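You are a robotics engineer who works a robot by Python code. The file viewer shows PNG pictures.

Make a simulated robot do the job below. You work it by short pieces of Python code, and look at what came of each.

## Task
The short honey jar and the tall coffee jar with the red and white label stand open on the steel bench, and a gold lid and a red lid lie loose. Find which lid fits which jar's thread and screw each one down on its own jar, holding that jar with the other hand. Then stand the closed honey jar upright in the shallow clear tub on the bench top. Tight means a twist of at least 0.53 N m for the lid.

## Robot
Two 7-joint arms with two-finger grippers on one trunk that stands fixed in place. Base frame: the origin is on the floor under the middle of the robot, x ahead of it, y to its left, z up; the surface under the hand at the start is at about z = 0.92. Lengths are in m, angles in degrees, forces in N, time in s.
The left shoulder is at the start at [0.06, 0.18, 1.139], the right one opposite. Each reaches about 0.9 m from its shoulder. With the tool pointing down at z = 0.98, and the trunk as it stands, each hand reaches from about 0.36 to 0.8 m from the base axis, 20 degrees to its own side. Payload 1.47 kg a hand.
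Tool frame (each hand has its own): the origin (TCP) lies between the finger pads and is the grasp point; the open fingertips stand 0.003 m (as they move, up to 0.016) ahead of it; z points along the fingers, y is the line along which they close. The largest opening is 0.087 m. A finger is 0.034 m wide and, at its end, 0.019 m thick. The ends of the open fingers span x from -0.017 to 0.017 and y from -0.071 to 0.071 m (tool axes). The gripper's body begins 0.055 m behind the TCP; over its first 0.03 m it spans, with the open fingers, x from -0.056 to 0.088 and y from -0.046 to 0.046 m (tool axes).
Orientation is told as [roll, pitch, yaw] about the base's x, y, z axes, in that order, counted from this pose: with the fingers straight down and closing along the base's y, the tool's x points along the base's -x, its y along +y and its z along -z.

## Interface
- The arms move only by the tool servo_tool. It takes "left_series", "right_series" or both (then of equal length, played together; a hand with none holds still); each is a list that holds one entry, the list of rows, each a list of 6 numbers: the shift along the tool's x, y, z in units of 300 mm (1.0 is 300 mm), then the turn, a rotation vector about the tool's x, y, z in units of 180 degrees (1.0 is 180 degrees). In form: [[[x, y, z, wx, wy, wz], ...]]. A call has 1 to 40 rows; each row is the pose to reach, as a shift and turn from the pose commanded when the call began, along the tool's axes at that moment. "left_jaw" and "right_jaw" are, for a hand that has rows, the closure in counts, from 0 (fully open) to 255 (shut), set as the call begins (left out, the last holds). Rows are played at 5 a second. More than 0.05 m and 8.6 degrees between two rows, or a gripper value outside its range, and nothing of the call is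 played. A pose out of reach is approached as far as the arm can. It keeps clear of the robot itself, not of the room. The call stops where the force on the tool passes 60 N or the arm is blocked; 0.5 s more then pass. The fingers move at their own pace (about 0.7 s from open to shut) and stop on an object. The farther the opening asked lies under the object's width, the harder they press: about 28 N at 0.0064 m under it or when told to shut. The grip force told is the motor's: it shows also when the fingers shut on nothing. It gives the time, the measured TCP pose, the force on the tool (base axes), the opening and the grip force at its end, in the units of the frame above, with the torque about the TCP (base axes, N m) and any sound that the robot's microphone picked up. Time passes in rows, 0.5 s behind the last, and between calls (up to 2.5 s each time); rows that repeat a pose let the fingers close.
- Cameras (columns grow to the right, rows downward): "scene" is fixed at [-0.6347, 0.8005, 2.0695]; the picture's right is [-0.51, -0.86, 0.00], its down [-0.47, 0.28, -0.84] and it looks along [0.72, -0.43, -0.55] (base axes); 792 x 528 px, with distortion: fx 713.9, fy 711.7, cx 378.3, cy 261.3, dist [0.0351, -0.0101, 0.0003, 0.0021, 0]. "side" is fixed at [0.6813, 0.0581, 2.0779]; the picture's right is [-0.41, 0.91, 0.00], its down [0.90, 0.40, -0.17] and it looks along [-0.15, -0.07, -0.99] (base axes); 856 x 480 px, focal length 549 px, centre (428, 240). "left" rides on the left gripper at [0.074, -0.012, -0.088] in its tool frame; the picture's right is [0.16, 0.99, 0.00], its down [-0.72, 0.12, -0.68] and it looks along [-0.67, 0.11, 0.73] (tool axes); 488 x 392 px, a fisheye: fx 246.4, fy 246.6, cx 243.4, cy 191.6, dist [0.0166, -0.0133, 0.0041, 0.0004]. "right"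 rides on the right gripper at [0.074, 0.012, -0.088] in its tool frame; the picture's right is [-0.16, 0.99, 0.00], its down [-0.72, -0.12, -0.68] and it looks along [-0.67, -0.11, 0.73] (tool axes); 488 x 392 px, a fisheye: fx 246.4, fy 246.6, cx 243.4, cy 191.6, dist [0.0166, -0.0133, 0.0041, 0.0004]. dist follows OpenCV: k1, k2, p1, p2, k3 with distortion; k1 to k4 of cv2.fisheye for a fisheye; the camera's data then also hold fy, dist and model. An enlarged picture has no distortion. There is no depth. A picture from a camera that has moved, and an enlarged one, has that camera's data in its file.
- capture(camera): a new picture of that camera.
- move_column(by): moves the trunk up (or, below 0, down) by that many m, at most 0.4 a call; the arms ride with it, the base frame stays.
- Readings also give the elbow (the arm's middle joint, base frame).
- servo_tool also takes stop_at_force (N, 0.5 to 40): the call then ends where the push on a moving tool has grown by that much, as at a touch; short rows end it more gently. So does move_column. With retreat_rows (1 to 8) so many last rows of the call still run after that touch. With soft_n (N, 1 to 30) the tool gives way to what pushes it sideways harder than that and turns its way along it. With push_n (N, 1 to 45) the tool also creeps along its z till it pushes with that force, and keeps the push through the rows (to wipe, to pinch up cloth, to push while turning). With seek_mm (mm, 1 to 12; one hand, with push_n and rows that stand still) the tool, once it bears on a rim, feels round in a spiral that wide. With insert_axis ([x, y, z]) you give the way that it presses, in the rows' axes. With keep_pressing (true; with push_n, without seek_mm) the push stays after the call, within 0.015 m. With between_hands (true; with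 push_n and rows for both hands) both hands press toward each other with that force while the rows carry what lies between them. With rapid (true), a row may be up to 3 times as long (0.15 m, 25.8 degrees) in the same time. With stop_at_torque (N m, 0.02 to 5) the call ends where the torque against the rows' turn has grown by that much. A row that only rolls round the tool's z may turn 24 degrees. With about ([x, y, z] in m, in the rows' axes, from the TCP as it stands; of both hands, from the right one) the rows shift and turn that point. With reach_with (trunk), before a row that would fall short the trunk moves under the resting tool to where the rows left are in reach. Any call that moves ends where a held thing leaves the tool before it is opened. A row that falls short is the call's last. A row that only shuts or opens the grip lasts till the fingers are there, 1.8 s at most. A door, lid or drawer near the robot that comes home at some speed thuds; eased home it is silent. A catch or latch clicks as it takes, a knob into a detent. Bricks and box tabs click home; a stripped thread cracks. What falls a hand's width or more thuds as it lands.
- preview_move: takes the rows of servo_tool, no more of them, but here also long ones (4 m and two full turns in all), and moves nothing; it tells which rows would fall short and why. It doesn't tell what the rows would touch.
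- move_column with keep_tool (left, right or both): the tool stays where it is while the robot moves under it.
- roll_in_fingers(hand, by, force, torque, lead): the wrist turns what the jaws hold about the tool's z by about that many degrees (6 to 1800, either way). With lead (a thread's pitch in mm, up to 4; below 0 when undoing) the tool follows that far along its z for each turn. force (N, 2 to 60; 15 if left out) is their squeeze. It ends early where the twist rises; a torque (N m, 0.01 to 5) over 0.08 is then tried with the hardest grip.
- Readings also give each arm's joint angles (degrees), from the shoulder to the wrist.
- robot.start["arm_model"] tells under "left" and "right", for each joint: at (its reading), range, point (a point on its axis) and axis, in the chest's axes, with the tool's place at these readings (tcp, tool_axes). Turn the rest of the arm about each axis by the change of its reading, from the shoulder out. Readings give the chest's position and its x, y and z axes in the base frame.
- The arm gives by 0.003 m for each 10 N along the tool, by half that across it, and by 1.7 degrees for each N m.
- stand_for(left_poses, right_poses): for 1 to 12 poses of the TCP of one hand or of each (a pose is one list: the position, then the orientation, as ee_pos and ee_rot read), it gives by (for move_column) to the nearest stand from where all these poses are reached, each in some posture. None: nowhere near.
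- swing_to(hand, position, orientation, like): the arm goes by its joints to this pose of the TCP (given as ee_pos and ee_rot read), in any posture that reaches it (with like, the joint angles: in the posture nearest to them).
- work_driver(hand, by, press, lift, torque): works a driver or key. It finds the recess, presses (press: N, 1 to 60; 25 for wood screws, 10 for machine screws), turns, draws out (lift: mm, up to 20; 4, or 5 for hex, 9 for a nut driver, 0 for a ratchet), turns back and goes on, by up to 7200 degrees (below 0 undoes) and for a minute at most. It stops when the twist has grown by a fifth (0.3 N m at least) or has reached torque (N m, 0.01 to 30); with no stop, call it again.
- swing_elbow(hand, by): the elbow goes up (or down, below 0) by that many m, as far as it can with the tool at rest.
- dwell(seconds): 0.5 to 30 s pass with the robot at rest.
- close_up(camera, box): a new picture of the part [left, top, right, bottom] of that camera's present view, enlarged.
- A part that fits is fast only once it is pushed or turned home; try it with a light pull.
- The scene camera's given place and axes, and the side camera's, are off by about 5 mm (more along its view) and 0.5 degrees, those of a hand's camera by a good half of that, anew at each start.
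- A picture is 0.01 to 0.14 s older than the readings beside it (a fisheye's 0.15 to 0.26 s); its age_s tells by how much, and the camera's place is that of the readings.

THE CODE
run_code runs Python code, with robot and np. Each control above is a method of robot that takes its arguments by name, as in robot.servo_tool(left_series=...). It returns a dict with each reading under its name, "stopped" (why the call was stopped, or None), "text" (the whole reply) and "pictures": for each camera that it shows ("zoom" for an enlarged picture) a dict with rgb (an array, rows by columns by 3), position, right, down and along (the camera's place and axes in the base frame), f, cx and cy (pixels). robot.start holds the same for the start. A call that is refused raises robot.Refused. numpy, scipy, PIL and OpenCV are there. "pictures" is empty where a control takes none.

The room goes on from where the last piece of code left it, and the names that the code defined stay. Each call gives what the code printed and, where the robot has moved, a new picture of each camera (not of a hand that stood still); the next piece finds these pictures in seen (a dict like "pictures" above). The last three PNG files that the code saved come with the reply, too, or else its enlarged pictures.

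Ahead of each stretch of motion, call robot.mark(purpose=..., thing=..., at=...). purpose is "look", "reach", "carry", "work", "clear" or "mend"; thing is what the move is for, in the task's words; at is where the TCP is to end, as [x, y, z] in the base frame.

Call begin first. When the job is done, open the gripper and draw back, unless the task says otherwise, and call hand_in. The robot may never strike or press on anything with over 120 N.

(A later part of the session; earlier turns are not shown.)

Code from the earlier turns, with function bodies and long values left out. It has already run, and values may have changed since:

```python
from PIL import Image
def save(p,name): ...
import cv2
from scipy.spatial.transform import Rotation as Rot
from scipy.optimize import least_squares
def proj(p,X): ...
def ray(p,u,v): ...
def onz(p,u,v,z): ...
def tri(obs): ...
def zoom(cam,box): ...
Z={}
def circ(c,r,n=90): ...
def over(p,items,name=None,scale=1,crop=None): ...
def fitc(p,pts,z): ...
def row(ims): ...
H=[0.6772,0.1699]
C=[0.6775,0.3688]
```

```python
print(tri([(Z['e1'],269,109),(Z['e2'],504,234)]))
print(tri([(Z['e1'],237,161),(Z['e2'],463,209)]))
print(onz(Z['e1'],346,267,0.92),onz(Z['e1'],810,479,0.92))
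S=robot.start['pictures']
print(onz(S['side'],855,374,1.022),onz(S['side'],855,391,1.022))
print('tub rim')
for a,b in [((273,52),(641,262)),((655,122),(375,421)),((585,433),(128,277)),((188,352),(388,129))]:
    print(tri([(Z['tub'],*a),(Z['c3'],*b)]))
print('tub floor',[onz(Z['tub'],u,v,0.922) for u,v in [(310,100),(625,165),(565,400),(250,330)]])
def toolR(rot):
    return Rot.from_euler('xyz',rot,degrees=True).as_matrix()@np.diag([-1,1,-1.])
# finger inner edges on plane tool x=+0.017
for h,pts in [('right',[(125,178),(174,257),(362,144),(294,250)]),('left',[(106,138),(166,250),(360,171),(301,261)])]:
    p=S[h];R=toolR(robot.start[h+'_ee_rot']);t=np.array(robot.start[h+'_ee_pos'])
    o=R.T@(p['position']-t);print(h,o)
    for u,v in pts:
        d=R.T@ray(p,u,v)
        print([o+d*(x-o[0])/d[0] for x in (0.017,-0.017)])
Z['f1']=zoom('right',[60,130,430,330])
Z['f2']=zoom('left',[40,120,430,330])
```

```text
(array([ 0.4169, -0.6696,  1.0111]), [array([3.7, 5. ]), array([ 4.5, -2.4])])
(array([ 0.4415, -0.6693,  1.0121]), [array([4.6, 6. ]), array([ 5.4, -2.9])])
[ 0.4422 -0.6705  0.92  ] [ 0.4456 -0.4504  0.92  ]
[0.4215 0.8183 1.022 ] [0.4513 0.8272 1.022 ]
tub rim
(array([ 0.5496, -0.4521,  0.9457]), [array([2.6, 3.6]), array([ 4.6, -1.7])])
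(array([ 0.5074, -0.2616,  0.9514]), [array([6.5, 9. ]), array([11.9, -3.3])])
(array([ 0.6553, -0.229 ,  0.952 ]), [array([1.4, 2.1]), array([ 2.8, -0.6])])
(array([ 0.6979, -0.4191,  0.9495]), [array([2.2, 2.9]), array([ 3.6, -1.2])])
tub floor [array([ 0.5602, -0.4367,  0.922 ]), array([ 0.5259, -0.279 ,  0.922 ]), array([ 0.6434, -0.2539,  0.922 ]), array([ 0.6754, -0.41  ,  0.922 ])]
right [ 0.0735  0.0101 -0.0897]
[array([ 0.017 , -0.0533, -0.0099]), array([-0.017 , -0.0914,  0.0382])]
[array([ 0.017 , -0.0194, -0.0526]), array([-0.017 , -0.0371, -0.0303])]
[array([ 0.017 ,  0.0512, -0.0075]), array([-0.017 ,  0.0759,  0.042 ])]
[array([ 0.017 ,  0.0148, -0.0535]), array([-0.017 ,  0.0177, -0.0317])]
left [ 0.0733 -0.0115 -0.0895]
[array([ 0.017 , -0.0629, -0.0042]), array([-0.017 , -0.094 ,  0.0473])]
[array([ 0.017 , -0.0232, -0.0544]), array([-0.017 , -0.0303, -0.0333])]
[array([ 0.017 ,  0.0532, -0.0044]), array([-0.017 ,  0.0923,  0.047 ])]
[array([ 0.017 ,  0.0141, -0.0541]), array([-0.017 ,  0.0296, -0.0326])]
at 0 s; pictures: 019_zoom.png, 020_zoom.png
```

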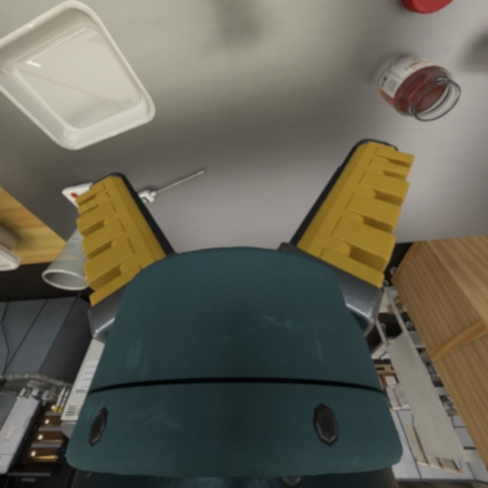

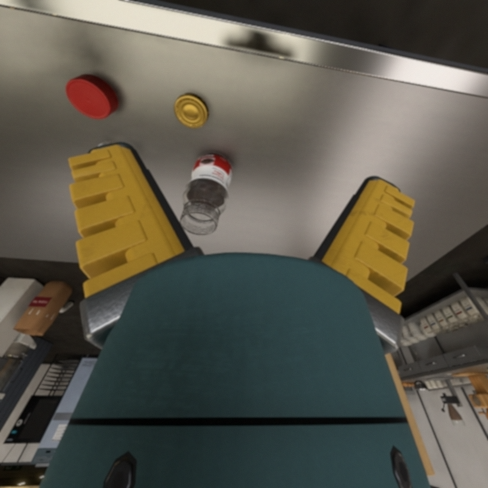

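```python
AM=robot.start['arm_model'];CH=np.array([0.030,0.0,1.139])
def fk(h,q,ch=None):
    ch=CH if ch is None else ch
    m=AM[h];R=np.eye(3);t=np.zeros(3);pts=[];axs=[]
    for i in range(7):
        p=np.array(m['point'][i]);a=np.array(m['axis'][i]);a=a/np.linalg.norm(a)
        pts.append(R@p+t+ch);axs.append(R@a)
        Ri=Rot.from_rotvec(a*np.radians(q[i]-m['at'][i])).as_matrix()
        t=t+R@(p-Ri@p);R=R@Ri
    return R@np.array(m['tcp'])+t+ch,R@np.array(m['tool_axes']).T,np.array(pts),np.array(axs)
def ik(h,p,R,q0,ch=None,w=1e-5,ez=None):
    lo,hi=np.array(AM[h]['range']).T
    q0=np.clip(q0,lo+.1,hi-.1)
    def f(q):
        P,Q,pts,_=fk(h,q,ch)
        e=[P-p,0.3*Rot.from_matrix(R.T@Q).as_rotvec(),w*(q-q0)]
        if ez is not None: e.append([0.1*(pts[3][2]-ez)])
        return np.concatenate(e)
    s=least_squares(f,q0,bounds=(lo,hi),x_scale=50)
    return s.x,np.linalg.norm(s.fun[:6])
def sideR(yaw,pitch):
    y,f=np.radians([yaw,pitch])
    z=np.array([np.cos(f)*np.cos(y),np.cos(f)*np.sin(y),-np.sin(f)])
    x=np.array([np.sin(f)*np.cos(y),np.sin(f)*np.sin(y),np.cos(f)])
    return np.c_[x,np.cross(z,x),z]
def eul(R): return Rot.from_matrix(R@np.diag([-1,1,-1.])).as_euler('xyz',degrees=True)
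def boxpts(lo,hi,n=12):
    P=[]
    for ax in range(3):
        o=[i for i in range(3) if i!=ax]
        for a in (lo,hi):
            for b in (lo,hi):
                for s in np.linspace(lo[ax],hi[ax],n):
                    p=np.zeros(3);p[ax]=s;p[o[0]]=a[o[0]];p[o[1]]=b[o[1]];P.append(p)
    return np.array(P)
def fingerpts(al,py=0.008,L=0.068):
    al=np.radians(al);P=boxpts([-.017,-py,0.02],[.017,-py+.019,L+.016])
    y=py+P[:,1]*np.cos(al)+P[:,2]*np.sin(al);z=-L-P[:,1]*np.sin(al)+P[:,2]*np.cos(al)
    return np.r_[np.c_[P[:,0],y,z],np.c_[P[:,0],-y,z]]
def gm(al=38):
    return [fingerpts(al),np.r_[circ([0,0,-0.055],0.035),circ([0,0,-0.115],0.037)],boxpts([-.056,-.018,-.11],[-.037,.018,-.07])]
def T(h,P,r=None):
    r=r or robot.start
    return P@toolR(r[h+'_ee_rot']).T+np.array(r[h+'_ee_pos'])
a=over(Z['g2'],[T('right',P) for P in gm()],'a.png',2,(170,150,520,524))
a=over(Z['g3'],[T('left',P) for P in gm()],'b.png',2,(100,20,600,480))
a=over(Z['g4'],[T('right',P) for P in gm()],'c.png',2,(200,20,650,480))
qR0=np.array(robot.start['right_joint angles']);qL0=np.array(robot.start['left_joint angles'])
for nm,c,z0,yaw,pit in [('coffee',C,0.99,45,12),('honey',H,0.97,45,15),('honey',H,0.97,60,15),('honey',H,0.97,75,15),('tub',[0.6,-0.33],0.97,78,15),('tub',[0.6,-0.33],0.97,45,15)]:
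    R=sideR(yaw,pit);p=np.array(c+[z0])-0.012*R[:,2]
    for ez in (1.1,1.2,1.3):
        for s in ([0,40,0,60,-90,30,90],[0,40,0,60,90,-30,-90],[0,40,0,60,90,30,90],[0,40,0,60,-90,-30,-90],[0,40,0,60,0,-30,150],[0,40,0,60,0,-30,-150]):
            q,e=ik('right',p,R,np.array(s,float),ez=ez)
            if e<2e-3: print(nm,yaw,ez,np.round(q),round(e,4),fk('right',q)[2][3])
```

```text
coffee 45 1.1 [ -8.  98.  60.  63.   4. -28.  92.] 0.0 [ 0.4096 -0.0786  1.1003]
coffee 45 1.1 [-69. 114. -86.  63.  -5. -37. -94.] 0.0 [0.2141 0.15   1.1005]
coffee 45 1.1 [ -8.  98.  59.  63.   4. -28.  92.] 0.0 [ 0.4096 -0.0786  1.1005]
coffee 45 1.1 [-69. 114. -86.  63.  -5. -37. -94.] 0.0 [0.2141 0.15   1.1006]
coffee 45 1.2 [-25.  84.  21.  63.  -4. -28. 144.] 0.0 [ 0.3862 -0.0252  1.1998]
coffee 45 1.2 [ -60.   93.  -49.   63.   -9.  -34. -135.] 0.0 [0.2637 0.1181 1.2003]
coffee 45 1.2 [-25.  84.  21.  63.  -4. -28. 144.] 0.0 [ 0.3859 -0.0248  1.2001]
coffee 45 1.2 [ -60.   93.  -49.   63.   -9.  -34. -135.] 0.0 [0.264  0.1179 1.2006]
coffee 45 1.3 [-38.  82.  -3.  64.  -7. -30. 172.] 0.0009 [0.3509 0.023  1.2296]
coffee 45 1.3 [ -45.   83.  -17.   64.   -9.  -31. -172.] 0.0009 [0.326  0.0532 1.2335]
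coffee 45 1.3 [-38.  82.  -3.  64.  -7. -30. 172.] 0.0009 [0.3509 0.023  1.2296]
coffee 45 1.3 [ -45.   83.  -17.   64.   -9.  -31. -172.] 0.0009 [0.326  0.0532 1.2335]
honey 45 1.1 [ 21.  88.  58.  94.   2. -28.  89.] 0.0 [ 0.4116 -0.2737  1.1004]
honey 45 1.1 [ 21.  88.  58.  94.   2. -28.  89.] 0.0 [ 0.4116 -0.2737  1.1005]
honey 45 1.2 [  8.  73.  36.  94. -16. -31. 131.] 0.0 [ 0.4172 -0.2312  1.2001]
honey 45 1.2 [  8.  73.  36.  94. 164.  31. -49.] 0.0 [ 0.4172 -0.2312  1.2001]
honey 45 1.2 [  8.  73.  36.  94. 163.  31. -48.] 0.0 [ 0.4171 -0.2306  1.2009]
honey 45 1.2 [ -29.   67.  -14.   93.  -28.  -47. -172.] 0.001 [ 0.3704 -0.0691  1.2982]
honey 45 1.2 [  8.  73.  36.  94. -16. -31. 131.] 0.0 [ 0.4171 -0.2311  1.2002]
honey 45 1.2 [ -29.   67.  -14.   93.  -28.  -47. -172.] 0.001 [ 0.3704 -0.0691  1.2982]
honey 45 1.3 [-16.  65.   3.  94. -27. -41. 172.] 0.0002 [ 0.3923 -0.1289  1.2836]
honey 45 1.3 [-26.  66. -11.  94. 152.  46.   5.] 0.0 [ 0.3747 -0.0808  1.2976]
honey 45 1.3 [-35.  68. -23.  94. 153.  50.  16.] 0.0 [ 0.3562 -0.0373  1.3001]
honey 45 1.3 [ -35.   68.  -23.   94.  -27.  -50. -164.] 0.0 [ 0.3561 -0.0371  1.3001]
honey 45 1.3 [-16.  65.   3.  94. -27. -41. 172.] 0.0002 [ 0.3923 -0.1289  1.2836]
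honey 45 1.3 [ -29.   66.  -14.   94.  -28.  -47. -172.] 0.0 [ 0.3694 -0.0678  1.2993]
honey 60 1.1 [22. 87. 58. 87. 15. -6. 73.] 0.0 [ 0.4093 -0.2828  1.1024]
honey 60 1.1 [ 21.  84.  55.  87. 164.   6. -73.] 0.0004 [ 0.4116 -0.2791  1.1184]
honey 60 1.1 [ 21.  84.  55.  87. 164.   6. -73.] 0.0004 [ 0.4116 -0.2791  1.1184]
honey 60 1.1 [22. 87. 58. 87. 15. -6. 72.] 0.0 [ 0.4092 -0.2828  1.102 ]
honey 60 1.2 [  9.  73.  35.  87. -63. -18. 172.] 0.0001 [ 0.4161 -0.2407  1.1977]
honey 60 1.2 [  9.  73.  34.  87. 116.  19.  -7.] 0.0 [ 0.416  -0.239   1.1998]
honey 60 1.2 [  9.  73.  34.  87. 116.  19.  -7.] 0.0 [ 0.416  -0.2384  1.2005]
honey 60 1.2 [  -3.   68.   15.   87.  -64.  -31. -172.] 0.0012 [ 0.4093 -0.1871  1.248 ]
honey 60 1.2 [  9.  73.  35.  87. -63. -18. 172.] 0.0001 [ 0.4161 -0.2406  1.1977]
honey 60 1.2 [  -3.   68.   15.   87.  -64.  -31. -172.] 0.0012 [ 0.4093 -0.1871  1.248 ]
honey 60 1.3 [-27.  68. -19.  87. 126.  51.  26.] 0.0002 [ 0.3792 -0.0768  1.2856]
honey 60 1.3 [-28.  68. -20.  87. 127.  52.  26.] 0.0002 [ 0.3775 -0.0719  1.2856]
honey 60 1.3 [ -28.   68.  -20.   87.  -53.  -52. -154.] 0.0002 [ 0.3775 -0.0718  1.2857]
honey 60 1.3 [ -28.   68.  -20.   87.  -53.  -52. -154.] 0.0002 [ 0.3775 -0.0718  1.2857]
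honey 75 1.1 [ 21.  88.  59.  76. -10.  18.  94.] 0.0 [ 0.4122 -0.2712  1.0996]
honey 75 1.1 [ 21.  89.  61.  76. 164. -19. -82.] 0.0001 [ 0.4111 -0.2722  1.0929]
honey 75 1.1 [21. 88. 59. 76. -9. 18. 93.] 0.0 [ 0.4124 -0.2709  1.1011]
honey 75 1.1 [  17.   83.   51.   76. -164.  -19. -106.] 0.0004 [ 0.4162 -0.2633  1.1296]
honey 75 1.1 [ 21.  88.  59.  76. -10.  18.  94.] 0.0 [ 0.4122 -0.2711  1.1   ]
honey 75 1.1 [  17.   83.   51.   76. -164.  -19. -106.] 0.0004 [ 0.4162 -0.2633  1.1296]
honey 75 1.2 [ 6. 74. 28. 76. 64. 29. 44.] 0.0 [ 0.4186 -0.2213  1.1992]
honey 75 1.2 [ 21.  89.  61.  76. 164. -19. -82.] 0.0015 [ 0.4113 -0.2723  1.0949]
honey 75 1.2 [ 6. 74. 27. 76. 64. 30. 44.] 0.0 [ 0.4185 -0.2203  1.2002]
honey 75 1.2 [   6.   74.   27.   76. -116.  -30. -136.] 0.0 [ 0.4185 -0.2203  1.2002]
honey 75 1.2 [ 6. 74. 28. 76. 64. 29. 44.] 0.0 [ 0.4186 -0.2211  1.1994]
honey 75 1.2 [   5.   73.   27.   76. -116.  -30. -137.] 0.0 [ 0.4185 -0.2197  1.2008]
honey 75 1.3 [-23.  72. -20.  76. 104.  59.  39.] 0.0005 [ 0.3934 -0.0887  1.2594]
honey 75 1.3 [-23.  72. -20.  76. 104.  59.  39.] 0.0005 [ 0.3929 -0.087   1.2595]
honey 75 1.3 [ -23.   72.  -20.   76.  -75.  -59. -141.] 0.0005 [ 0.3929 -0.0871  1.2595]
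honey 75 1.3 [-23.  72. -20.  76. 104.  59.  39.] 0.0005 [ 0.3933 -0.0883  1.2594]
honey 75 1.3 [ -23.   72.  -20.   76.  -75.  -59. -141.] 0.0005 [ 0.3927 -0.0864  1.2595]
tub 78 1.1 [ 67.  76.  70.  70. -12.  73.  81.] 0.0 [ 0.2304 -0.5012  1.1001]
tub 78 1.1 [ 68.  78.  73.  70. 164. -73. -97.] 0.0001 [ 0.228  -0.501   1.0891]
tub 78 1.1 [ 67.  76.  70.  70. -12.  73.  80.] 0.0 [ 0.2306 -0.5012  1.1007]
tub 78 1.1 [  58.   63.   43.   70. -164.  -73. -117.] 0.0008 [ 0.2604 -0.4838  1.1752]
tub 78 1.1 [   8.   70.  -59.   70.  -87. -115. -146.] 0.0012 [ 0.4018 -0.2903  1.2091]
tub 78 1.2 [53. 60. 31. 70. 26. 76. 57.] 0.0 [ 0.2758 -0.469   1.1996]
tub 78 1.2 [ 68.  78.  73.  70. 164. -73. -97.] 0.0011 [ 0.2279 -0.5012  1.0901]
tub 78 1.2 [52. 60. 31. 70. 27. 76. 56.] 0.0 [ 0.2764 -0.4683  1.2005]
tub 78 1.2 [  52.   60.   31.   70. -153.  -76. -124.] 0.0 [ 0.2765 -0.4683  1.2005]
tub 78 1.2 [   8.   70.  -59.   70.  -87. -115. -146.] 0.0001 [ 0.4017 -0.2898  1.2103]
tub 78 1.3 [ 26.  57. -19.  70.  63.  93.  39.] 0.0007 [ 0.3473 -0.3798  1.2456]
tub 78 1.3 [ 25.  57. -20.  70.  63.  93.  39.] 0.0007 [ 0.3482 -0.3786  1.2456]
tub 78 1.3 [  25.   57.  -20.   70. -117.  -93. -141.] 0.0007 [ 0.3482 -0.3786  1.2456]
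tub 78 1.3 [  25.   57.  -20.   70. -116.  -93. -141.] 0.0007 [ 0.3487 -0.3778  1.2456]
tub 45 1.1 [ 83.  75.  74. 100. -16.  26.  92.] 0.0 [ 0.1377 -0.5352  1.0999]
tub 45 1.1 [ 83.  75.  74. 100. 164. -26. -88.] 0.0 [ 0.1377 -0.5352  1.0998]
tub 45 1.1 [ 83.  75.  74. 100. -15.  26.  92.] 0.0 [ 0.138  -0.5352  1.1008]
tub 45 1.1 [  79.   65.   63.  100. -164.  -26. -114.] 0.0008 [ 0.1565 -0.5323  1.1565]
tub 45 1.1 [  79.   65.   63.  100. -164.  -26. -114.] 0.0008 [ 0.1565 -0.5323  1.1565]
tub 45 1.2 [ 74.  58.  53. 100.  38.  30.  50.] 0.0 [ 0.1767 -0.5212  1.1995]
tub 45 1.2 [ 74.  58.  53. 100.  38.  31.  49.] 0.0 [ 0.1775 -0.5207  1.2009]
tub 45 1.2 [ 74.  58.  53. 100.  38.  31.  49.] 0.0 [ 0.1772 -0.5209  1.2004]
tub 45 1.2 [  74.   58.   53.  100. -142.  -31. -131.] 0.0 [ 0.1772 -0.5209  1.2004]
tub 45 1.2 [  74.   58.   53.  100. -142.  -31. -131.] 0.0 [ 0.1776 -0.5207  1.201 ]
tub 45 1.3 [ 42.  44.   6. 100.  79.  57.  27.] 0.0 [ 0.2689 -0.4339  1.2993]
tub 45 1.3 [ 41.  44.   5. 100.  79.  57.  27.] 0.0 [ 0.2704 -0.4321  1.3001]
tub 45 1.3 [ 41.  44.   5. 100.  80.  57.  27.] 0.0 [ 0.2706 -0.4319  1.3002]
tub 45 1.3 [  41.   44.    5.  100. -100.  -57. -154.] 0.0 [ 0.2706 -0.4319  1.3002]
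tub 45 1.3 [  41.   44.    4.  100. -100.  -58. -154.] 0.0 [ 0.2716 -0.4307  1.3007]
at 0 s; pictures: a.png, b.png, c.png
```

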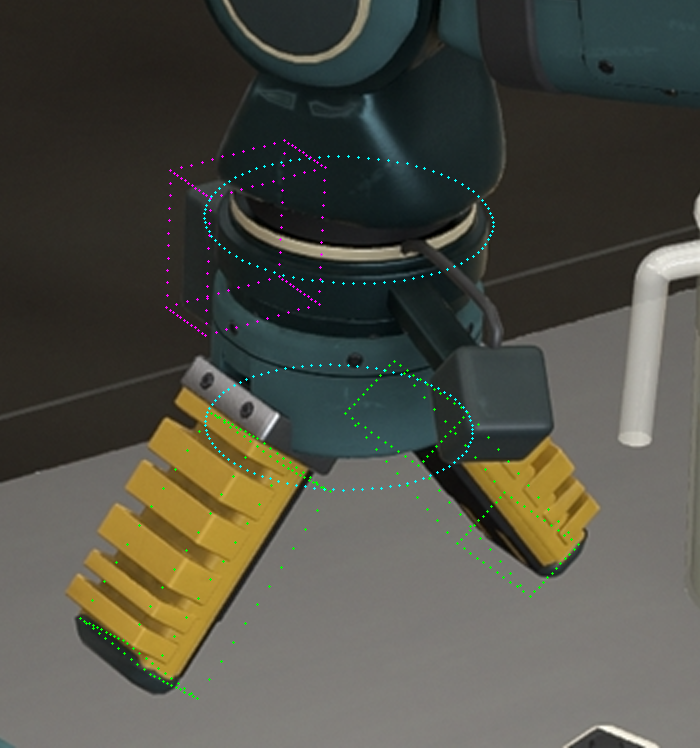

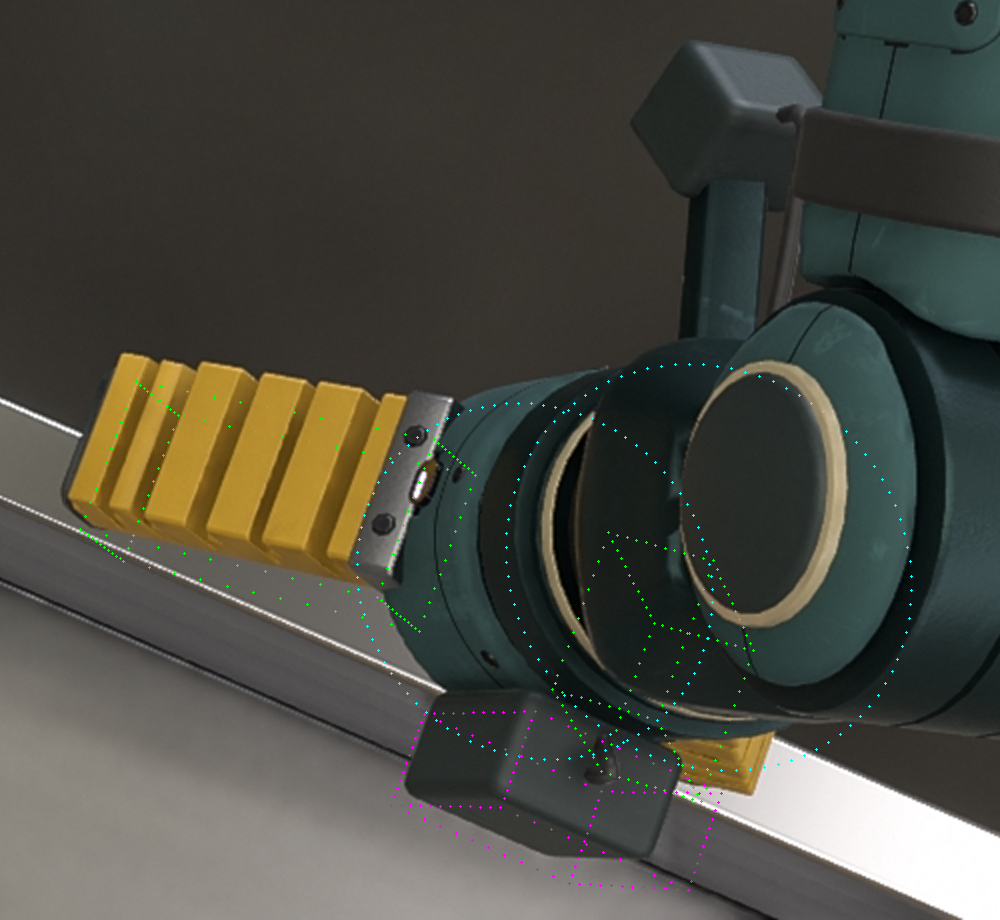

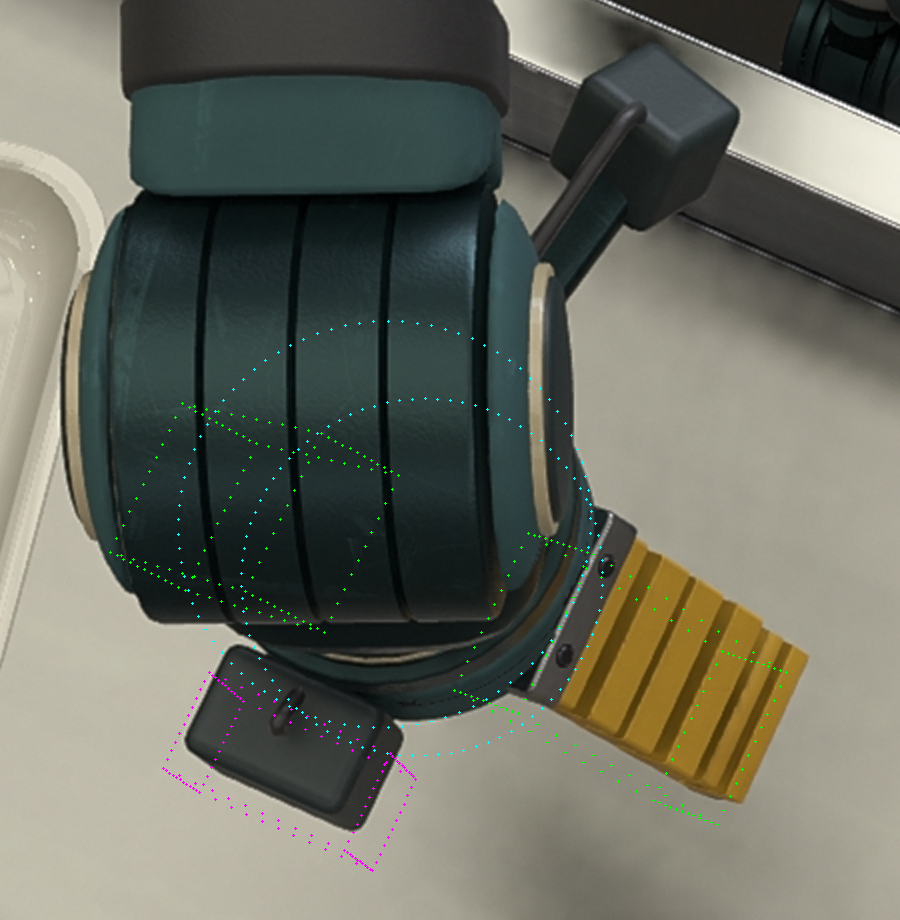

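```python
def camname(p):
    return p['cam']
for k in Z:
    d={c:np.linalg.norm(Z[k]['position']-S[c]['position']) for c in S}
    Z[k]['cam']=min(d,key=d.get)
for c in S: S[c]['cam']=c
CORR={c:np.zeros(6) for c in S}
def cor(p,C_=None):
    c=(C_ or CORR)[p['cam']];q=dict(p)
    B=np.c_[p['right'],p['down'],p['along']]
    q['position']=p['position']+B@c[:3]
    B=B@Rot.from_rotvec(c[3:]).as_matrix()
    q['right'],q['down'],q['along']=B.T
    return q
OBS={'red':[(Z['s1'],437,96),(Z['c2'],499.5,311),(Z['l1'],146,275),(Z['r1'],169,308)],
'gold':[(Z['s1'],778,252),(Z['c2'],194,444),(Z['l1'],411,305),(Z['r1'],330,277)],
'hm':[(Z['s1'],344,365),(Z['c2'],379,66),(Z['r1'],163,447)],
'cm':[(Z['s2'],481,381),(Z['c1'],305,108),(Z['l2'],202,373)],
'e1':[(Z['e1'],269,109),(Z['e2'],504,234)],'e2':[(Z['e1'],237,161),(Z['e2'],463,209)],
't1':[(Z['tub'],273,52),(Z['c3'],641,262)],'t3':[(Z['tub'],585,433),(Z['c3'],128,277)]}
GO=[('right',robot.start,Z['g4'],1,1,503,303),('right',robot.start,Z['g4'],-1,1,482,347.5),('right',robot.start,Z['g2'],-1,1,273.3,340.3),('right',robot.start,Z['g2'],1,1,293.5,354.7),
('left',robot.start,Z['g3'],1,-1,307.5,238),('left',robot.start,Z['g3'],-1,-1,291.7,282),('left',robot.start,Z['g1'],-1,1,293,329),('left',robot.start,Z['g1'],1,1,307,348)]
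CAMS=['scene','side','left','right']
def bundle(verbose=True):
    names=list(OBS)
    x0=np.r_[np.concatenate([CORR[c] for c in CAMS]),[0.009,0.04,-0.07],np.concatenate([tri(OBS[n])[0] for n in names])]
    def f(x):
        C_={c:x[6*i:6*i+6] for i,c in enumerate(CAMS)};e=[]
        for i,c in enumerate(CAMS):
            k=1 if i<2 else 0.55
            e.append(C_[c]/(k*np.array([.004,.004,.007,.007,.007,.007])))
        for h,r,p,sx,sy,u,v in GO:
            X=T(h,x[24:27]*[sx,sy,1],r);s=0.0008*p['f']/np.linalg.norm(X-p['position'])
            e.append((proj(cor(p,C_),X)[0]-[u,v])/s)
        for j,n in enumerate(names):
            X=x[27+3*j:30+3*j]
            for p,u,v in OBS[n]:
                s=np.hypot(1.2,(0.0005 if p['cam'] in('left','right') else 0.0002)*p['f']/np.linalg.norm(X-p['position']))
                e.append((proj(cor(p,C_),X)[0]-[u,v])/s)
        return np.concatenate(e)
    s=least_squares(f,x0,x_scale=0.001)
    sd=np.sqrt(np.diag(np.linalg.inv(s.jac.T@s.jac)))
    for i,c in enumerate(CAMS): CORR[c]=s.x[6*i:6*i+6]; print(c,CORR[c][:3]*1000,np.degrees(CORR[c][3:]))
    out={n:s.x[27+3*j:30+3*j] for j,n in enumerate(names)}
    for j,n in enumerate(names): print(n,out[n],sd[27+3*j:30+3*j]*1000)
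    print(s.x[24:27],np.round(s.fun[24:],1))
    return out
PT=bundle()
```

```text
scene [ 2.1946  0.8739 -0.8442] [ 0.0037 -0.1076 -0.2441]
side [1.2804 3.7944 0.8029] [-0.0628 -0.056  -0.1996]
left [4.3337 0.16   4.5711] [-0.0091  0.1736  0.0373]
right [ 2.1596  0.0419 -5.9591] [ 0.064   0.2805 -0.0231]
red [0.5603 0.1706 0.9465] [1.1225 0.7302 2.6213]
gold [0.56   0.3303 0.9345] [1.1475 0.734  2.6271]
hm [0.6801 0.1714 1.016 ] [1.0511 0.6638 2.5953]
cm [0.6797 0.3703 1.0826] [0.898  0.6501 2.4135]
e1 [ 0.4222 -0.6702  1.0093] [1.5664 2.3011 3.182 ]
e2 [ 0.4468 -0.6699  1.0104] [1.579  2.3107 3.182 ]
t1 [ 0.5544 -0.452   0.9435] [1.6044 1.8284 3.1117]
t3 [ 0.6594 -0.2282  0.9496] [1.4908 1.2884 2.9546]
[ 0.0094  0.0374 -0.0735] [ 0.2  0.7  0.2  0.8  0.4 -0.   0.1  0.1  0.5 -0.3  0.3 -0.2  0.2  0.2 -0.1  0.   0.2  0.2 -0.1  0.2 -0.6 -0.7  0.3  1.  -0.1  0.   0.7  0.3  0.6  1.5 -0.
 -0.8 -0.5 -0.3 -0.5  0.   0.4 -0.1 -0.1 -0.1  0.2 -0.6  0.6 -0.5 -0.1 -0.2 -0.3  0.2  0.3  0.5  0.7 -0.4  0.   0.   0.  -0.  -0.6 -0.9 -1.1  0.2]
at 0 s; pictures: none, as the robot has not moved
```

```python
H=list(PT['hm'][:2]);C=list(PT['cm'][:2]);RD=list(PT['red'][:2]);GD=list(PT['gold'][:2])
def vert(p,u,v,xy):
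    p=cor(p);d=ray(p,u,v);o=p['position'];s=(np.array(xy)-o[:2])@d[:2]/(d[:2]@d[:2]);X=o+s*d
    return X[2],np.linalg.norm(X[:2]-xy)
print('bench at lip end',vert(Z['e1'],346,267,PT['e2'][:2]))
def oncyl(p,u,v,xy,r):
    p=cor(p);d=ray(p,u,v);o=p['position'];a=d[:2]@d[:2];w=o[:2]-xy;b=w@d[:2];c=w@w-r*r
    s=(-b-np.sqrt(b*b-a*c))/a;return (o+s*d)[2]
print('red bottom',oncyl(Z['c2'],465,392,RD,0.032),oncyl(Z['l1'],175,217,RD,0.032),oncyl(Z['r1'],133,298,RD,0.032))
print('gold bottom',oncyl(Z['c2'],175,504,GD,0.029),oncyl(Z['l1'],425,259,GD,0.029))
print('coffee silhouettes')
for u,v in [(230,140),(231,170),(216,210),(219,265),(228,290),(234,320),(234,360),(236,400),(243,435),(388,140),(414,185),(422,245),(417,280),(419,305),(429,335),(436,390),(432,425)]: print((u,v),np.round(vert(Z['c1'],u,v,C),4))
print('honey')
for u,v in [(323,75),(322,98),(311,125),(314,180),(318,220),(436,68),(438,88),(453,120),(455,170),(455,210)]: print((u,v),np.round(vert(Z['c2'],u,v,H),4))
a=over(cor(Z['c2']),[circ(PT['hm'],0.0262),circ(H+[0.925],0.032),circ(PT['red'],0.031),circ(RD+[0.92],0.032),circ(PT['gold'],0.0287),circ(GD+[0.92],0.029)],'a.png',2,(100,0,620,524))
a=over(cor(Z['l1']),[circ(PT['red'],0.031),circ(RD+[0.92],0.032),circ(PT['gold'],0.0287),circ(GD+[0.92],0.029)],'b.png',3,(60,180,488,380))
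```

```text
bench at lip end (np.float64(0.9154088478255265), np.float64(0.001609415016749143))
red bottom 0.9202861772192663 0.9219278373359887 0.9242711751941034
gold bottom 0.9238427120062334 0.9218907416586144
coffee silhouettes
(230, 140) [1.0718 0.0304]
(231, 170) [1.0573 0.0315]
(216, 210) [1.0389 0.0393]
(219, 265) [1.0115 0.041 ]
(228, 290) [0.9983 0.0388]
(234, 320) [0.9826 0.038 ]
(234, 360) [0.9622 0.0401]
(236, 400) [0.9413 0.0415]
(243, 435) [0.9224 0.0406]
(388, 140) [1.0623 0.0308]
(414, 185) [1.0388 0.0392]
(422, 245) [1.0083 0.04  ]
(417, 280) [0.9907 0.0365]
(419, 305) [0.9777 0.0363]
(429, 335) [0.9616 0.0391]
(436, 390) [0.9323 0.0397]
(432, 425) [0.9137 0.0366]
honey
(323, 75) [1.0127 0.0271]
(322, 98) [0.9988 0.0282]
(311, 125) [0.9828 0.0343]
(314, 180) [0.9486 0.0344]
(318, 220) [0.9232 0.0336]
(436, 68) [1.0136 0.0283]
(438, 88) [1.0015 0.0289]
(453, 120) [0.9816 0.0358]
(455, 170) [0.9505 0.036 ]
(455, 210) [0.9252 0.0354]
at 0 s; pictures: a.png, b.png
```

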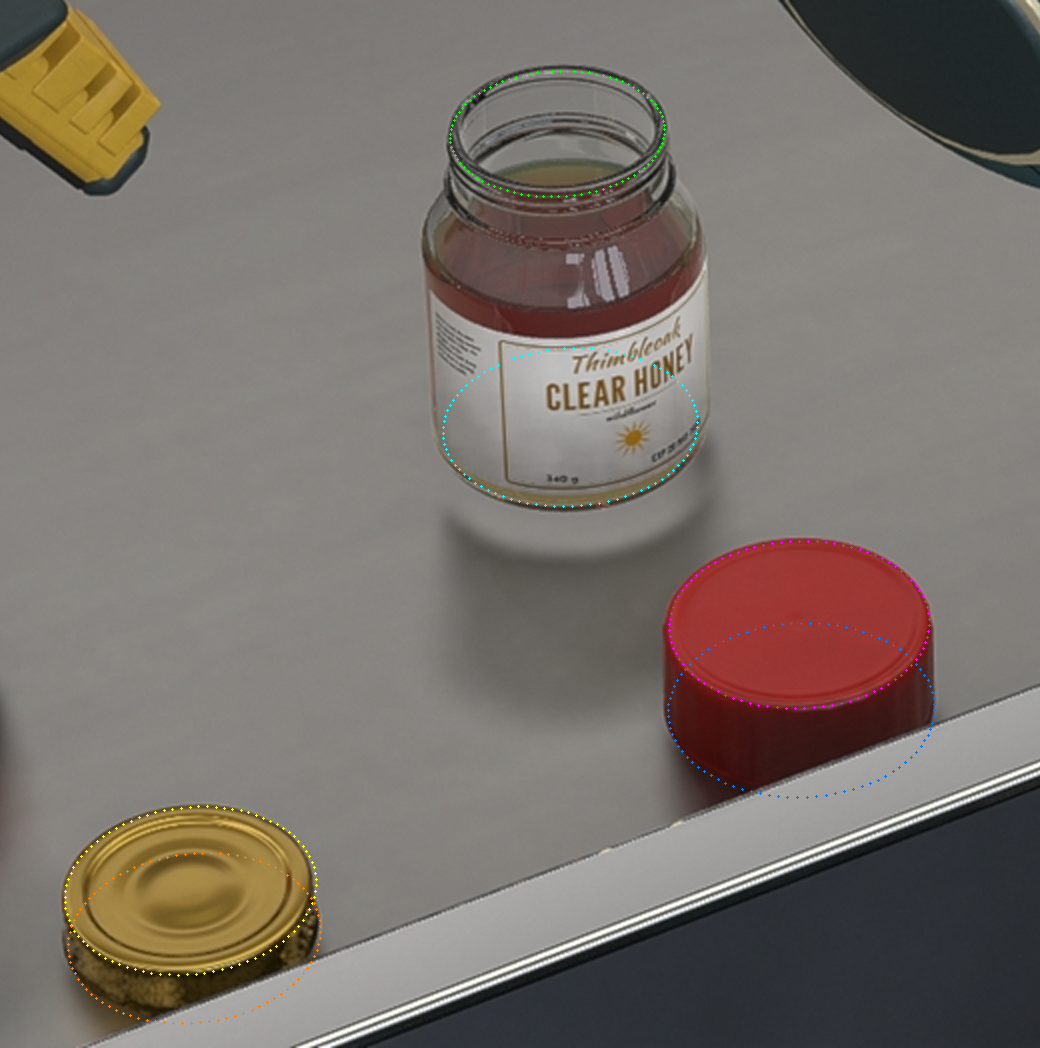

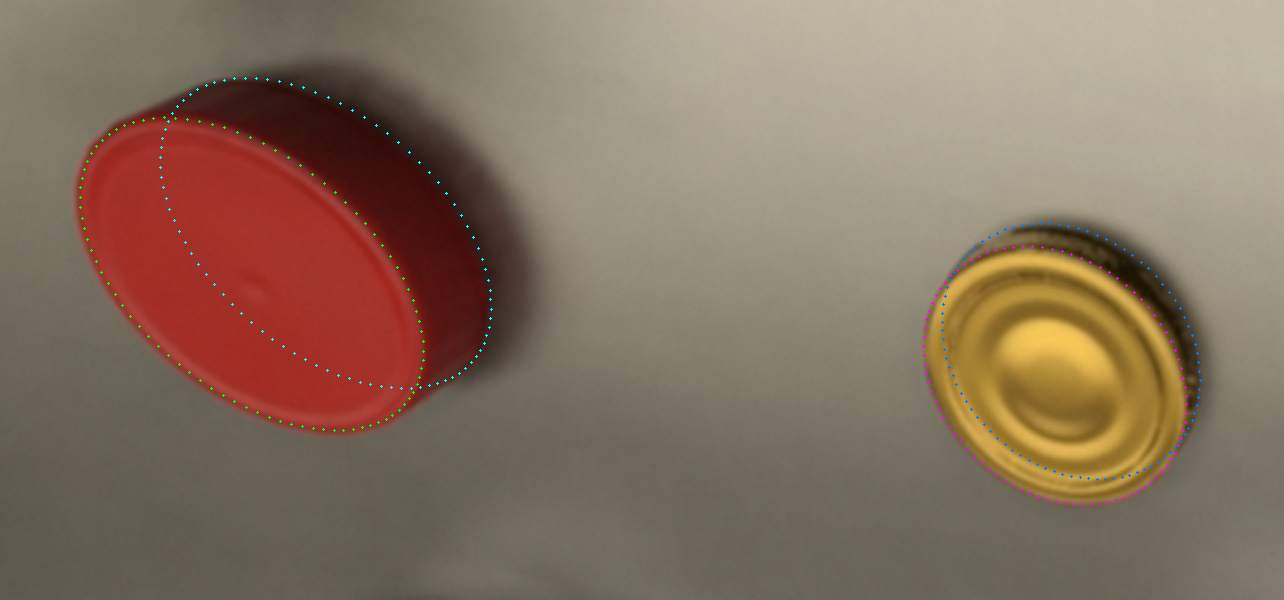

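```python
from scipy.spatial.transform import Slerp
from scipy.interpolate import BSpline
CMD={'left':[np.array([0.4722,0.4372,1.2156]),toolR([0,0,0])],'right':[np.array([0.6002,-0.0803,1.218]),toolR([0,0,0])]}
def downR(yaw): return toolR([0,0,yaw])
def rows_for(h,poses):
    p0,R0=CMD[h]
    return [[float(v) for v in np.r_[R0.T@(p-p0)/0.3,Rot.from_matrix(R0.T@R).as_rotvec()/np.pi]] for p,R in poses]
def curve(ctrl):
    ctrl=np.array(ctrl,float);n=len(ctrl);k=min(2,n-1)
    t=np.r_[[0]*k,np.linspace(0,1,n-k+1),[1]*k];P=BSpline(t,ctrl,k)(np.linspace(0,1,400))
    s=np.r_[0,np.cumsum(np.linalg.norm(np.diff(P,axis=0),axis=1))]+1e-9*np.arange(400);s/=s[-1]
    return lambda u:np.array([np.interp(u,s,P[:,i]) for i in range(3)])
def ease(n,a=0.3):
    t=np.linspace(0,1,1001);v=np.minimum(1,np.minimum(t,1-t)/a)+0.05;s=np.cumsum(v);s=(s-s[0])/(s[-1]-s[0])
    return np.interp(np.arange(1,n+1)/n,t,s)
def path(h,ctrl,R1,n,r=(0,1),start=None):
    p0,R0=start or CMD[h];c=curve([p0]+list(ctrl));sl=Slerp([0,1],Rot.from_matrix([R0,R1]))
    return [(c(u),sl(np.clip((u-r[0])/(r[1]-r[0]),0,1)).as_matrix()) for u in ease(n)]
def show(r,hs=('left','right')):
    print('stopped',r['stopped'],'t',r['time'])
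    for h in hs: print(h,*[f"{k}={r[h+'_'+k]}" for k in ('ee_pos','ee_rot','wrist_force','moment','opening','grip_force','joint angles','elbow')])
    print([l for l in r['text'].split('\n') if not l.startswith(('left_','right_','time','chest axes','trunk'))])
def sync(h,r): CMD[h]=[np.array(r[h+'_ee_pos']),toolR(r[h+'_ee_rot'])]
def go(left=None,right=None,**kw):
    global LAST
    a={}
    for h,P in (('left',left),('right',right)):
        if P: a[h+'_series']=[rows_for(h,P)]
    r=robot.servo_tool(**a,**kw);LAST=r
    for h,P in (('left',left),('right',right)):
        if P:
            if r['stopped'] or 'push_n' in kw or 'soft_n' in kw: sync(h,r)
            else: CMD[h]=[np.array(P[-1][0]),P[-1][1]]
    show(r);return r
def prev(left=None,right=None):
    a={h+'_series':[rows_for(h,P)] for h,P in (('left',left),('right',right)) if P}
    print(robot.preview_move(**a)['text'])
P=path('left',[[0.555,0.19,1.15],[0.560,0.1703,1.0]],downR(0),13)
prev(left=P)
robot.mark(purpose='reach',thing='red lid',at=[0.560,0.170,0.943])
r=go(left=P,left_jaw=0)
```

```text
every row is in reach
stopped None t 3.0
left ee_pos=[0.5603, 0.1715, 0.9988] ee_rot=[-0.1, 0.0, -0.1] wrist_force=[0.1, -0.5, 0.8] moment=[0.0, 0.01, -0.02] opening=0.0867 grip_force=0.1 joint angles=[-5.2, 36.7, -3.0, 101.1, -25.7, 46.3, 21.4] elbow=[0.3067, 0.254, 1.3998]
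right ee_pos=[0.6003, -0.0801, 1.2177] ee_rot=[0.0, 0.0, 0.0] wrist_force=[0.7, -0.1, 0.0] moment=[0.0, -0.02, -0.02] opening=0.0869 grip_force=0.1 joint angles=[-15.8, 34.8, 5.4, 71.3, -22.0, 82.0, 25.1] elbow=[0.2874, -0.2134, 1.4247]
["left joints allow a turn about the tool's z of: [220.0, -220.0]", 'chest position: [0.0302, -0.0007, 1.1388]']
at 3 s; pictures: scene, left, side
```

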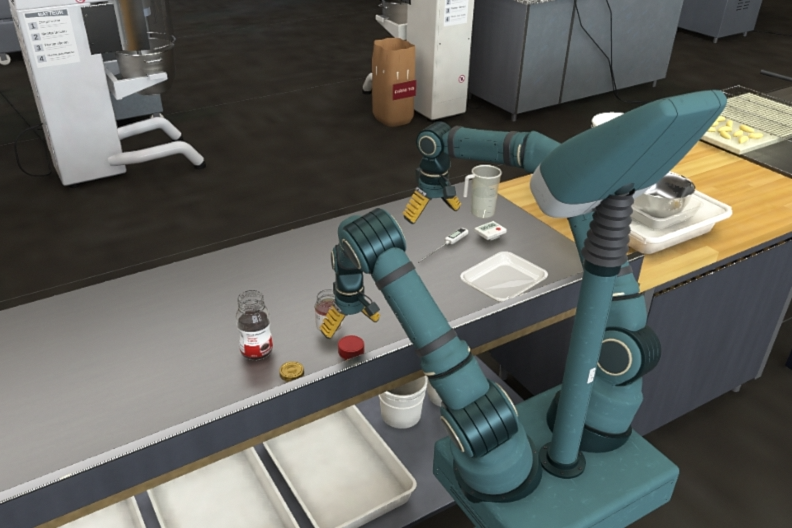

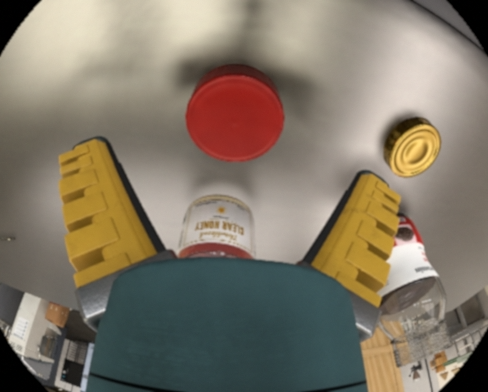

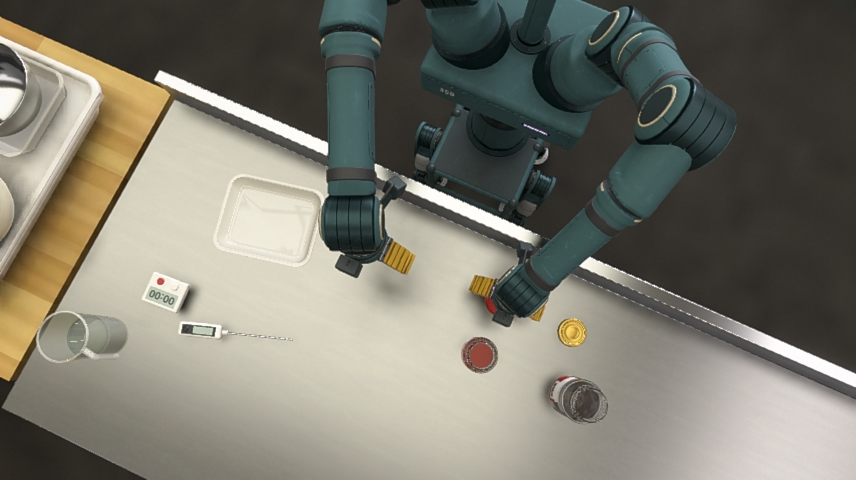

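```python
def zoom(cam,box):
    p=robot.close_up(camera=cam,box=[int(b) for b in box])['pictures']['zoom'];p['cam']=cam;return p
R1=r
Z['l3']=zoom('left',[170,50,300,175])
Z['c4']=zoom('scene',[290,270,422,365])
Z['s4']=zoom('side',[450,240,590,335])
p=Z['l3'];print(toolR(r['left_ee_rot']).T@(p['position']-r['left_ee_pos']))
over(cor(Z['l3']),[circ(PT['red'],0.031),circ(RD+[0.92],0.032),PT['red']],'a.png',2)
scr=np.array([[sx*0.0094,sy*0.0374,-0.0735] for sx in(1,-1) for sy in (1,-1)])
over(cor(Z['c4']),[T('left',P,r) for P in gm()]+[T('left',scr,r)],'b.png',2,(100,0,650,524))
over(cor(Z['s4']),[T('left',P,r) for P in gm()]+[T('left',scr,r)],'c.png',2,(150,0,700,480));
```

```text
[ 0.0729 -0.012  -0.0875]
at 3 s; pictures: a.png, b.png, c.png
```

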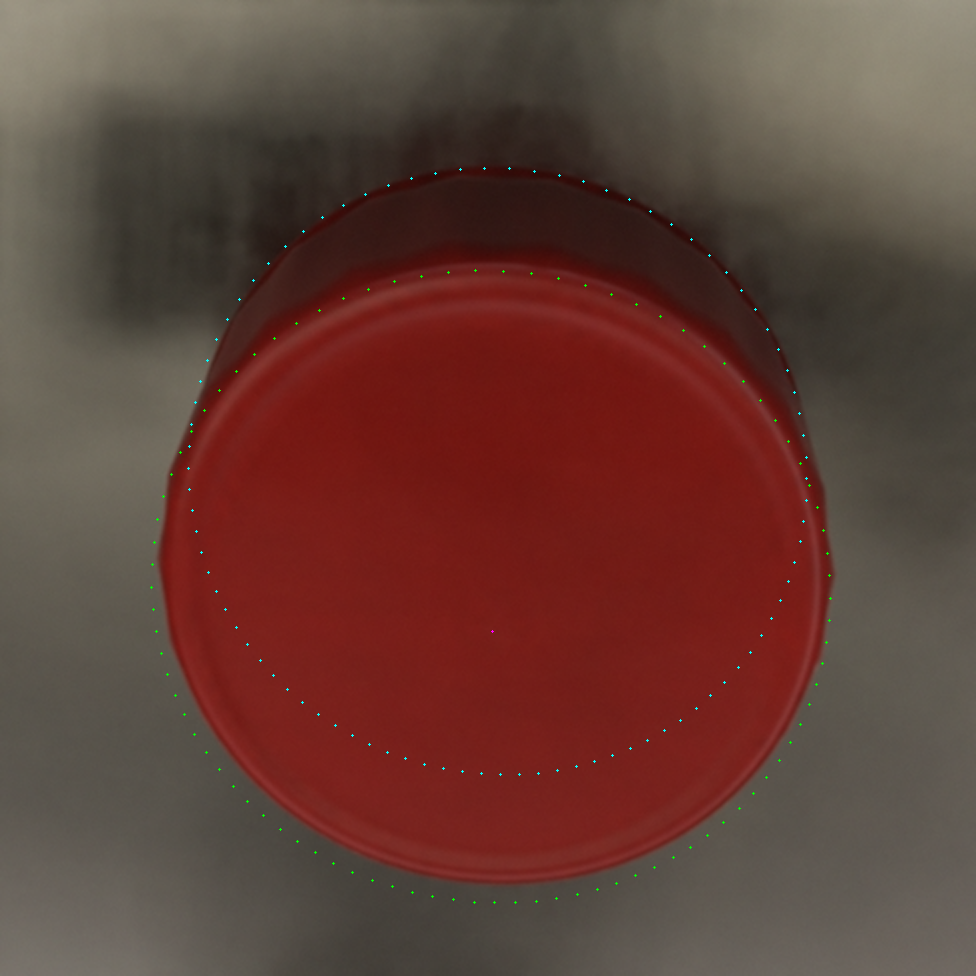

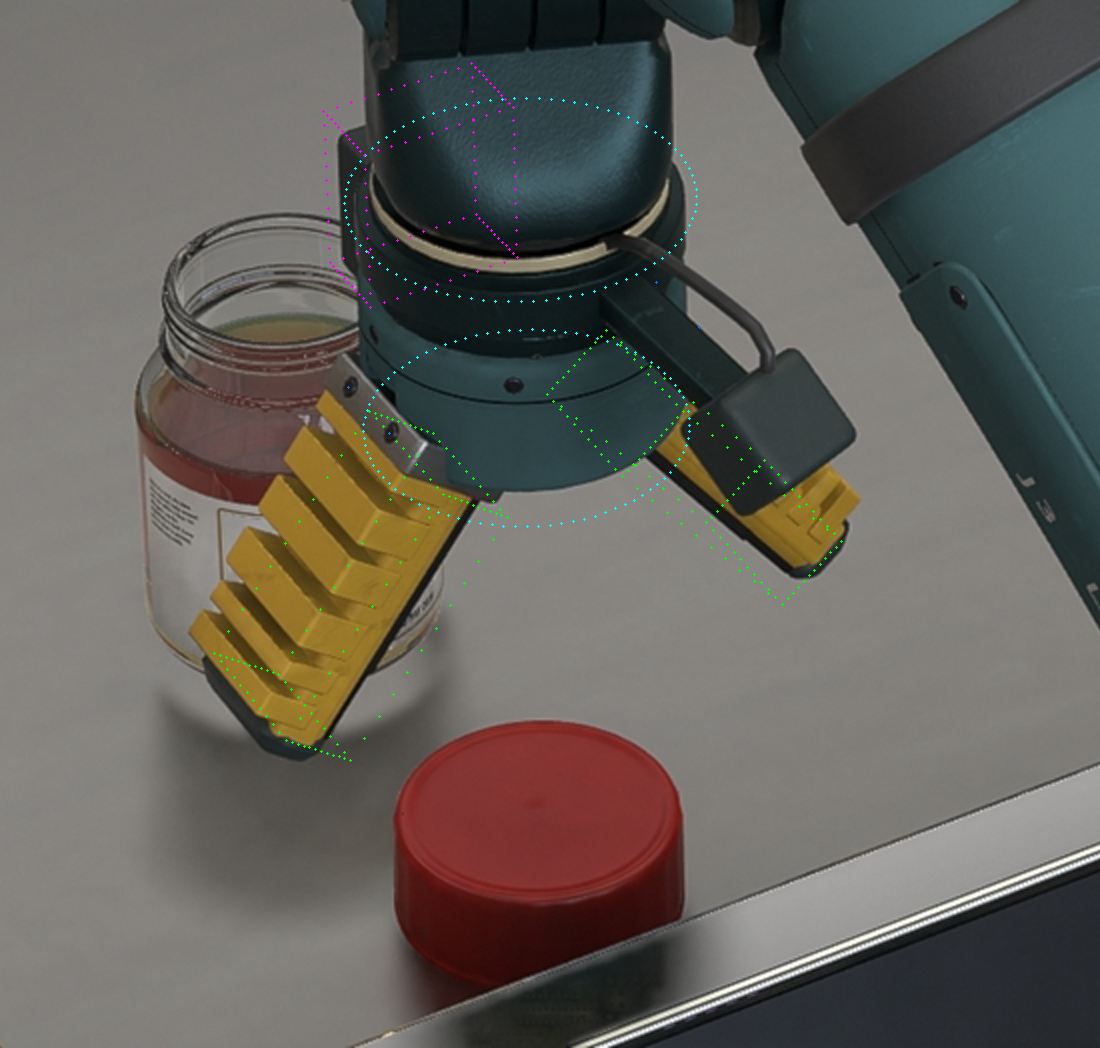

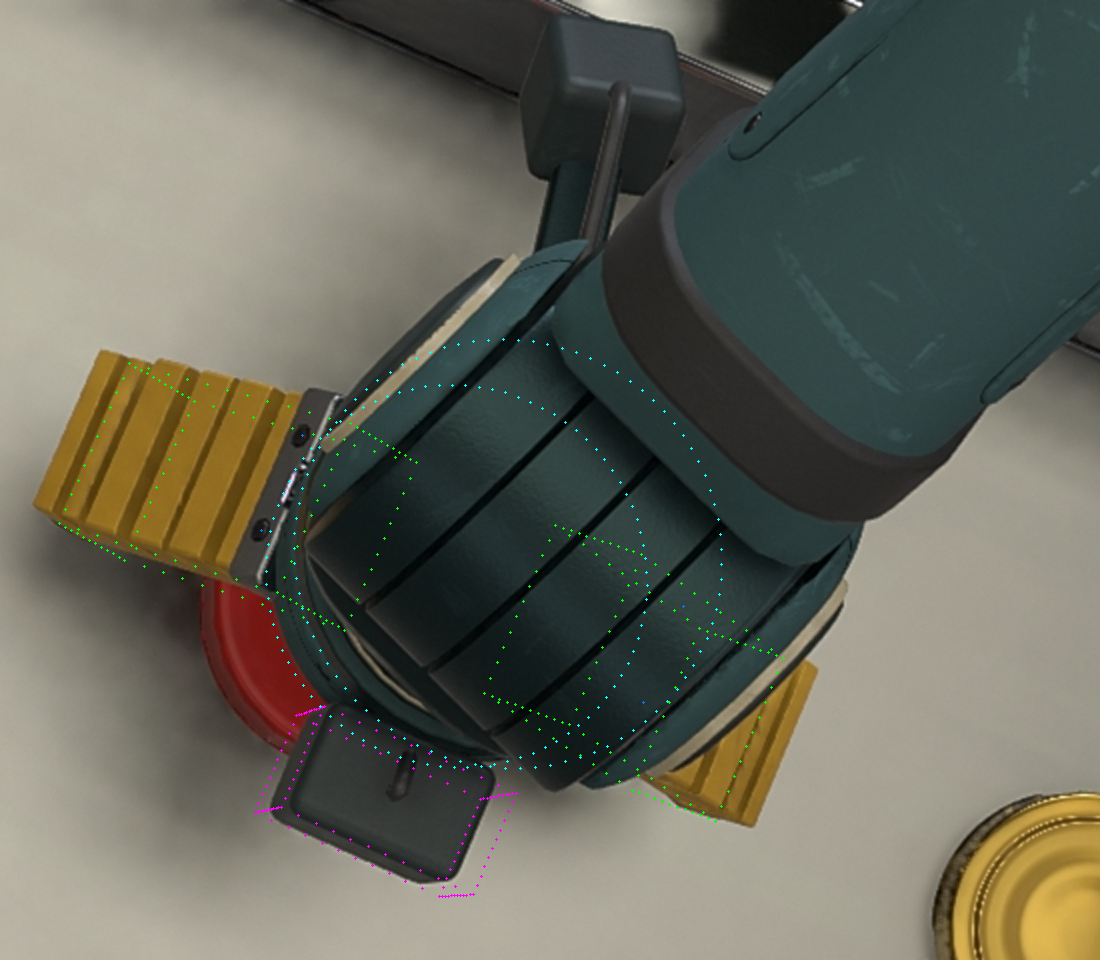

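```python
CMD['left'][0]=np.array([0.5602,0.1712,0.9993])
P=path('left',[[0.560,0.1704,0.941]],downR(0),5)
r=go(left=P)
r=go(left=[tuple(CMD['left'])],left_jaw=255)
R2=r
Z['c5']=zoom('scene',[290,285,422,375])
Z['l4']=zoom('left',[110,110,370,290])
```

```text
stopped None t 4.6
left ee_pos=[0.5597, 0.1687, 0.942] ee_rot=[-0.1, 0.0, -0.1] wrist_force=[0.2, -0.7, -0.3] moment=[-0.01, 0.01, 0.03] opening=0.0867 grip_force=0.0 joint angles=[-4.4, 42.7, -4.6, 101.6, -27.3, 39.4, 22.7] elbow=[0.3344, 0.2464, 1.374]
right ee_pos=[0.6003, -0.08, 1.2176] ee_rot=[0.0, 0.0, 0.0] wrist_force=[-0.2, -0.6, -0.4] moment=[-0.01, -0.01, 0.02] opening=0.0869 grip_force=0.0 joint angles=[-15.8, 34.8, 5.4, 71.3, -22.0, 82.0, 25.1] elbow=[0.2874, -0.2134, 1.4247]
["left joints allow a turn about the tool's z of: [220.0, -220.0]", 'chest position: [0.0302, -0.0007, 1.1388]']
stopped None t 5.9
left ee_pos=[0.5597, 0.1687, 0.9418] ee_rot=[-0.1, 0.0, -0.1] wrist_force=[-0.1, -0.1, 0.3] moment=[0.0, -0.03, 0.01] opening=0.063 grip_force=25.9 joint angles=[-4.4, 42.7, -4.6, 101.6, -27.3, 39.4, 22.7] elbow=[0.3344, 0.2464, 1.374]
right ee_pos=[0.6004, -0.08, 1.2176] ee_rot=[0.0, 0.0, 0.0] wrist_force=[0.1, 0.3, -0.3] moment=[0.02, 0.01, 0.03] opening=0.0869 grip_force=0.0 joint angles=[-15.8, 34.8, 5.4, 71.3, -22.0, 82.0, 25.1] elbow=[0.2874, -0.2134, 1.4247]
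["left joints allow a turn about the tool's z of: [220.0, -220.0]", 'chest position: [0.0302, -0.0007, 1.1387]']
at 6 s; pictures: scene, left, side, 029_zoom.png, 030_zoom.png
```

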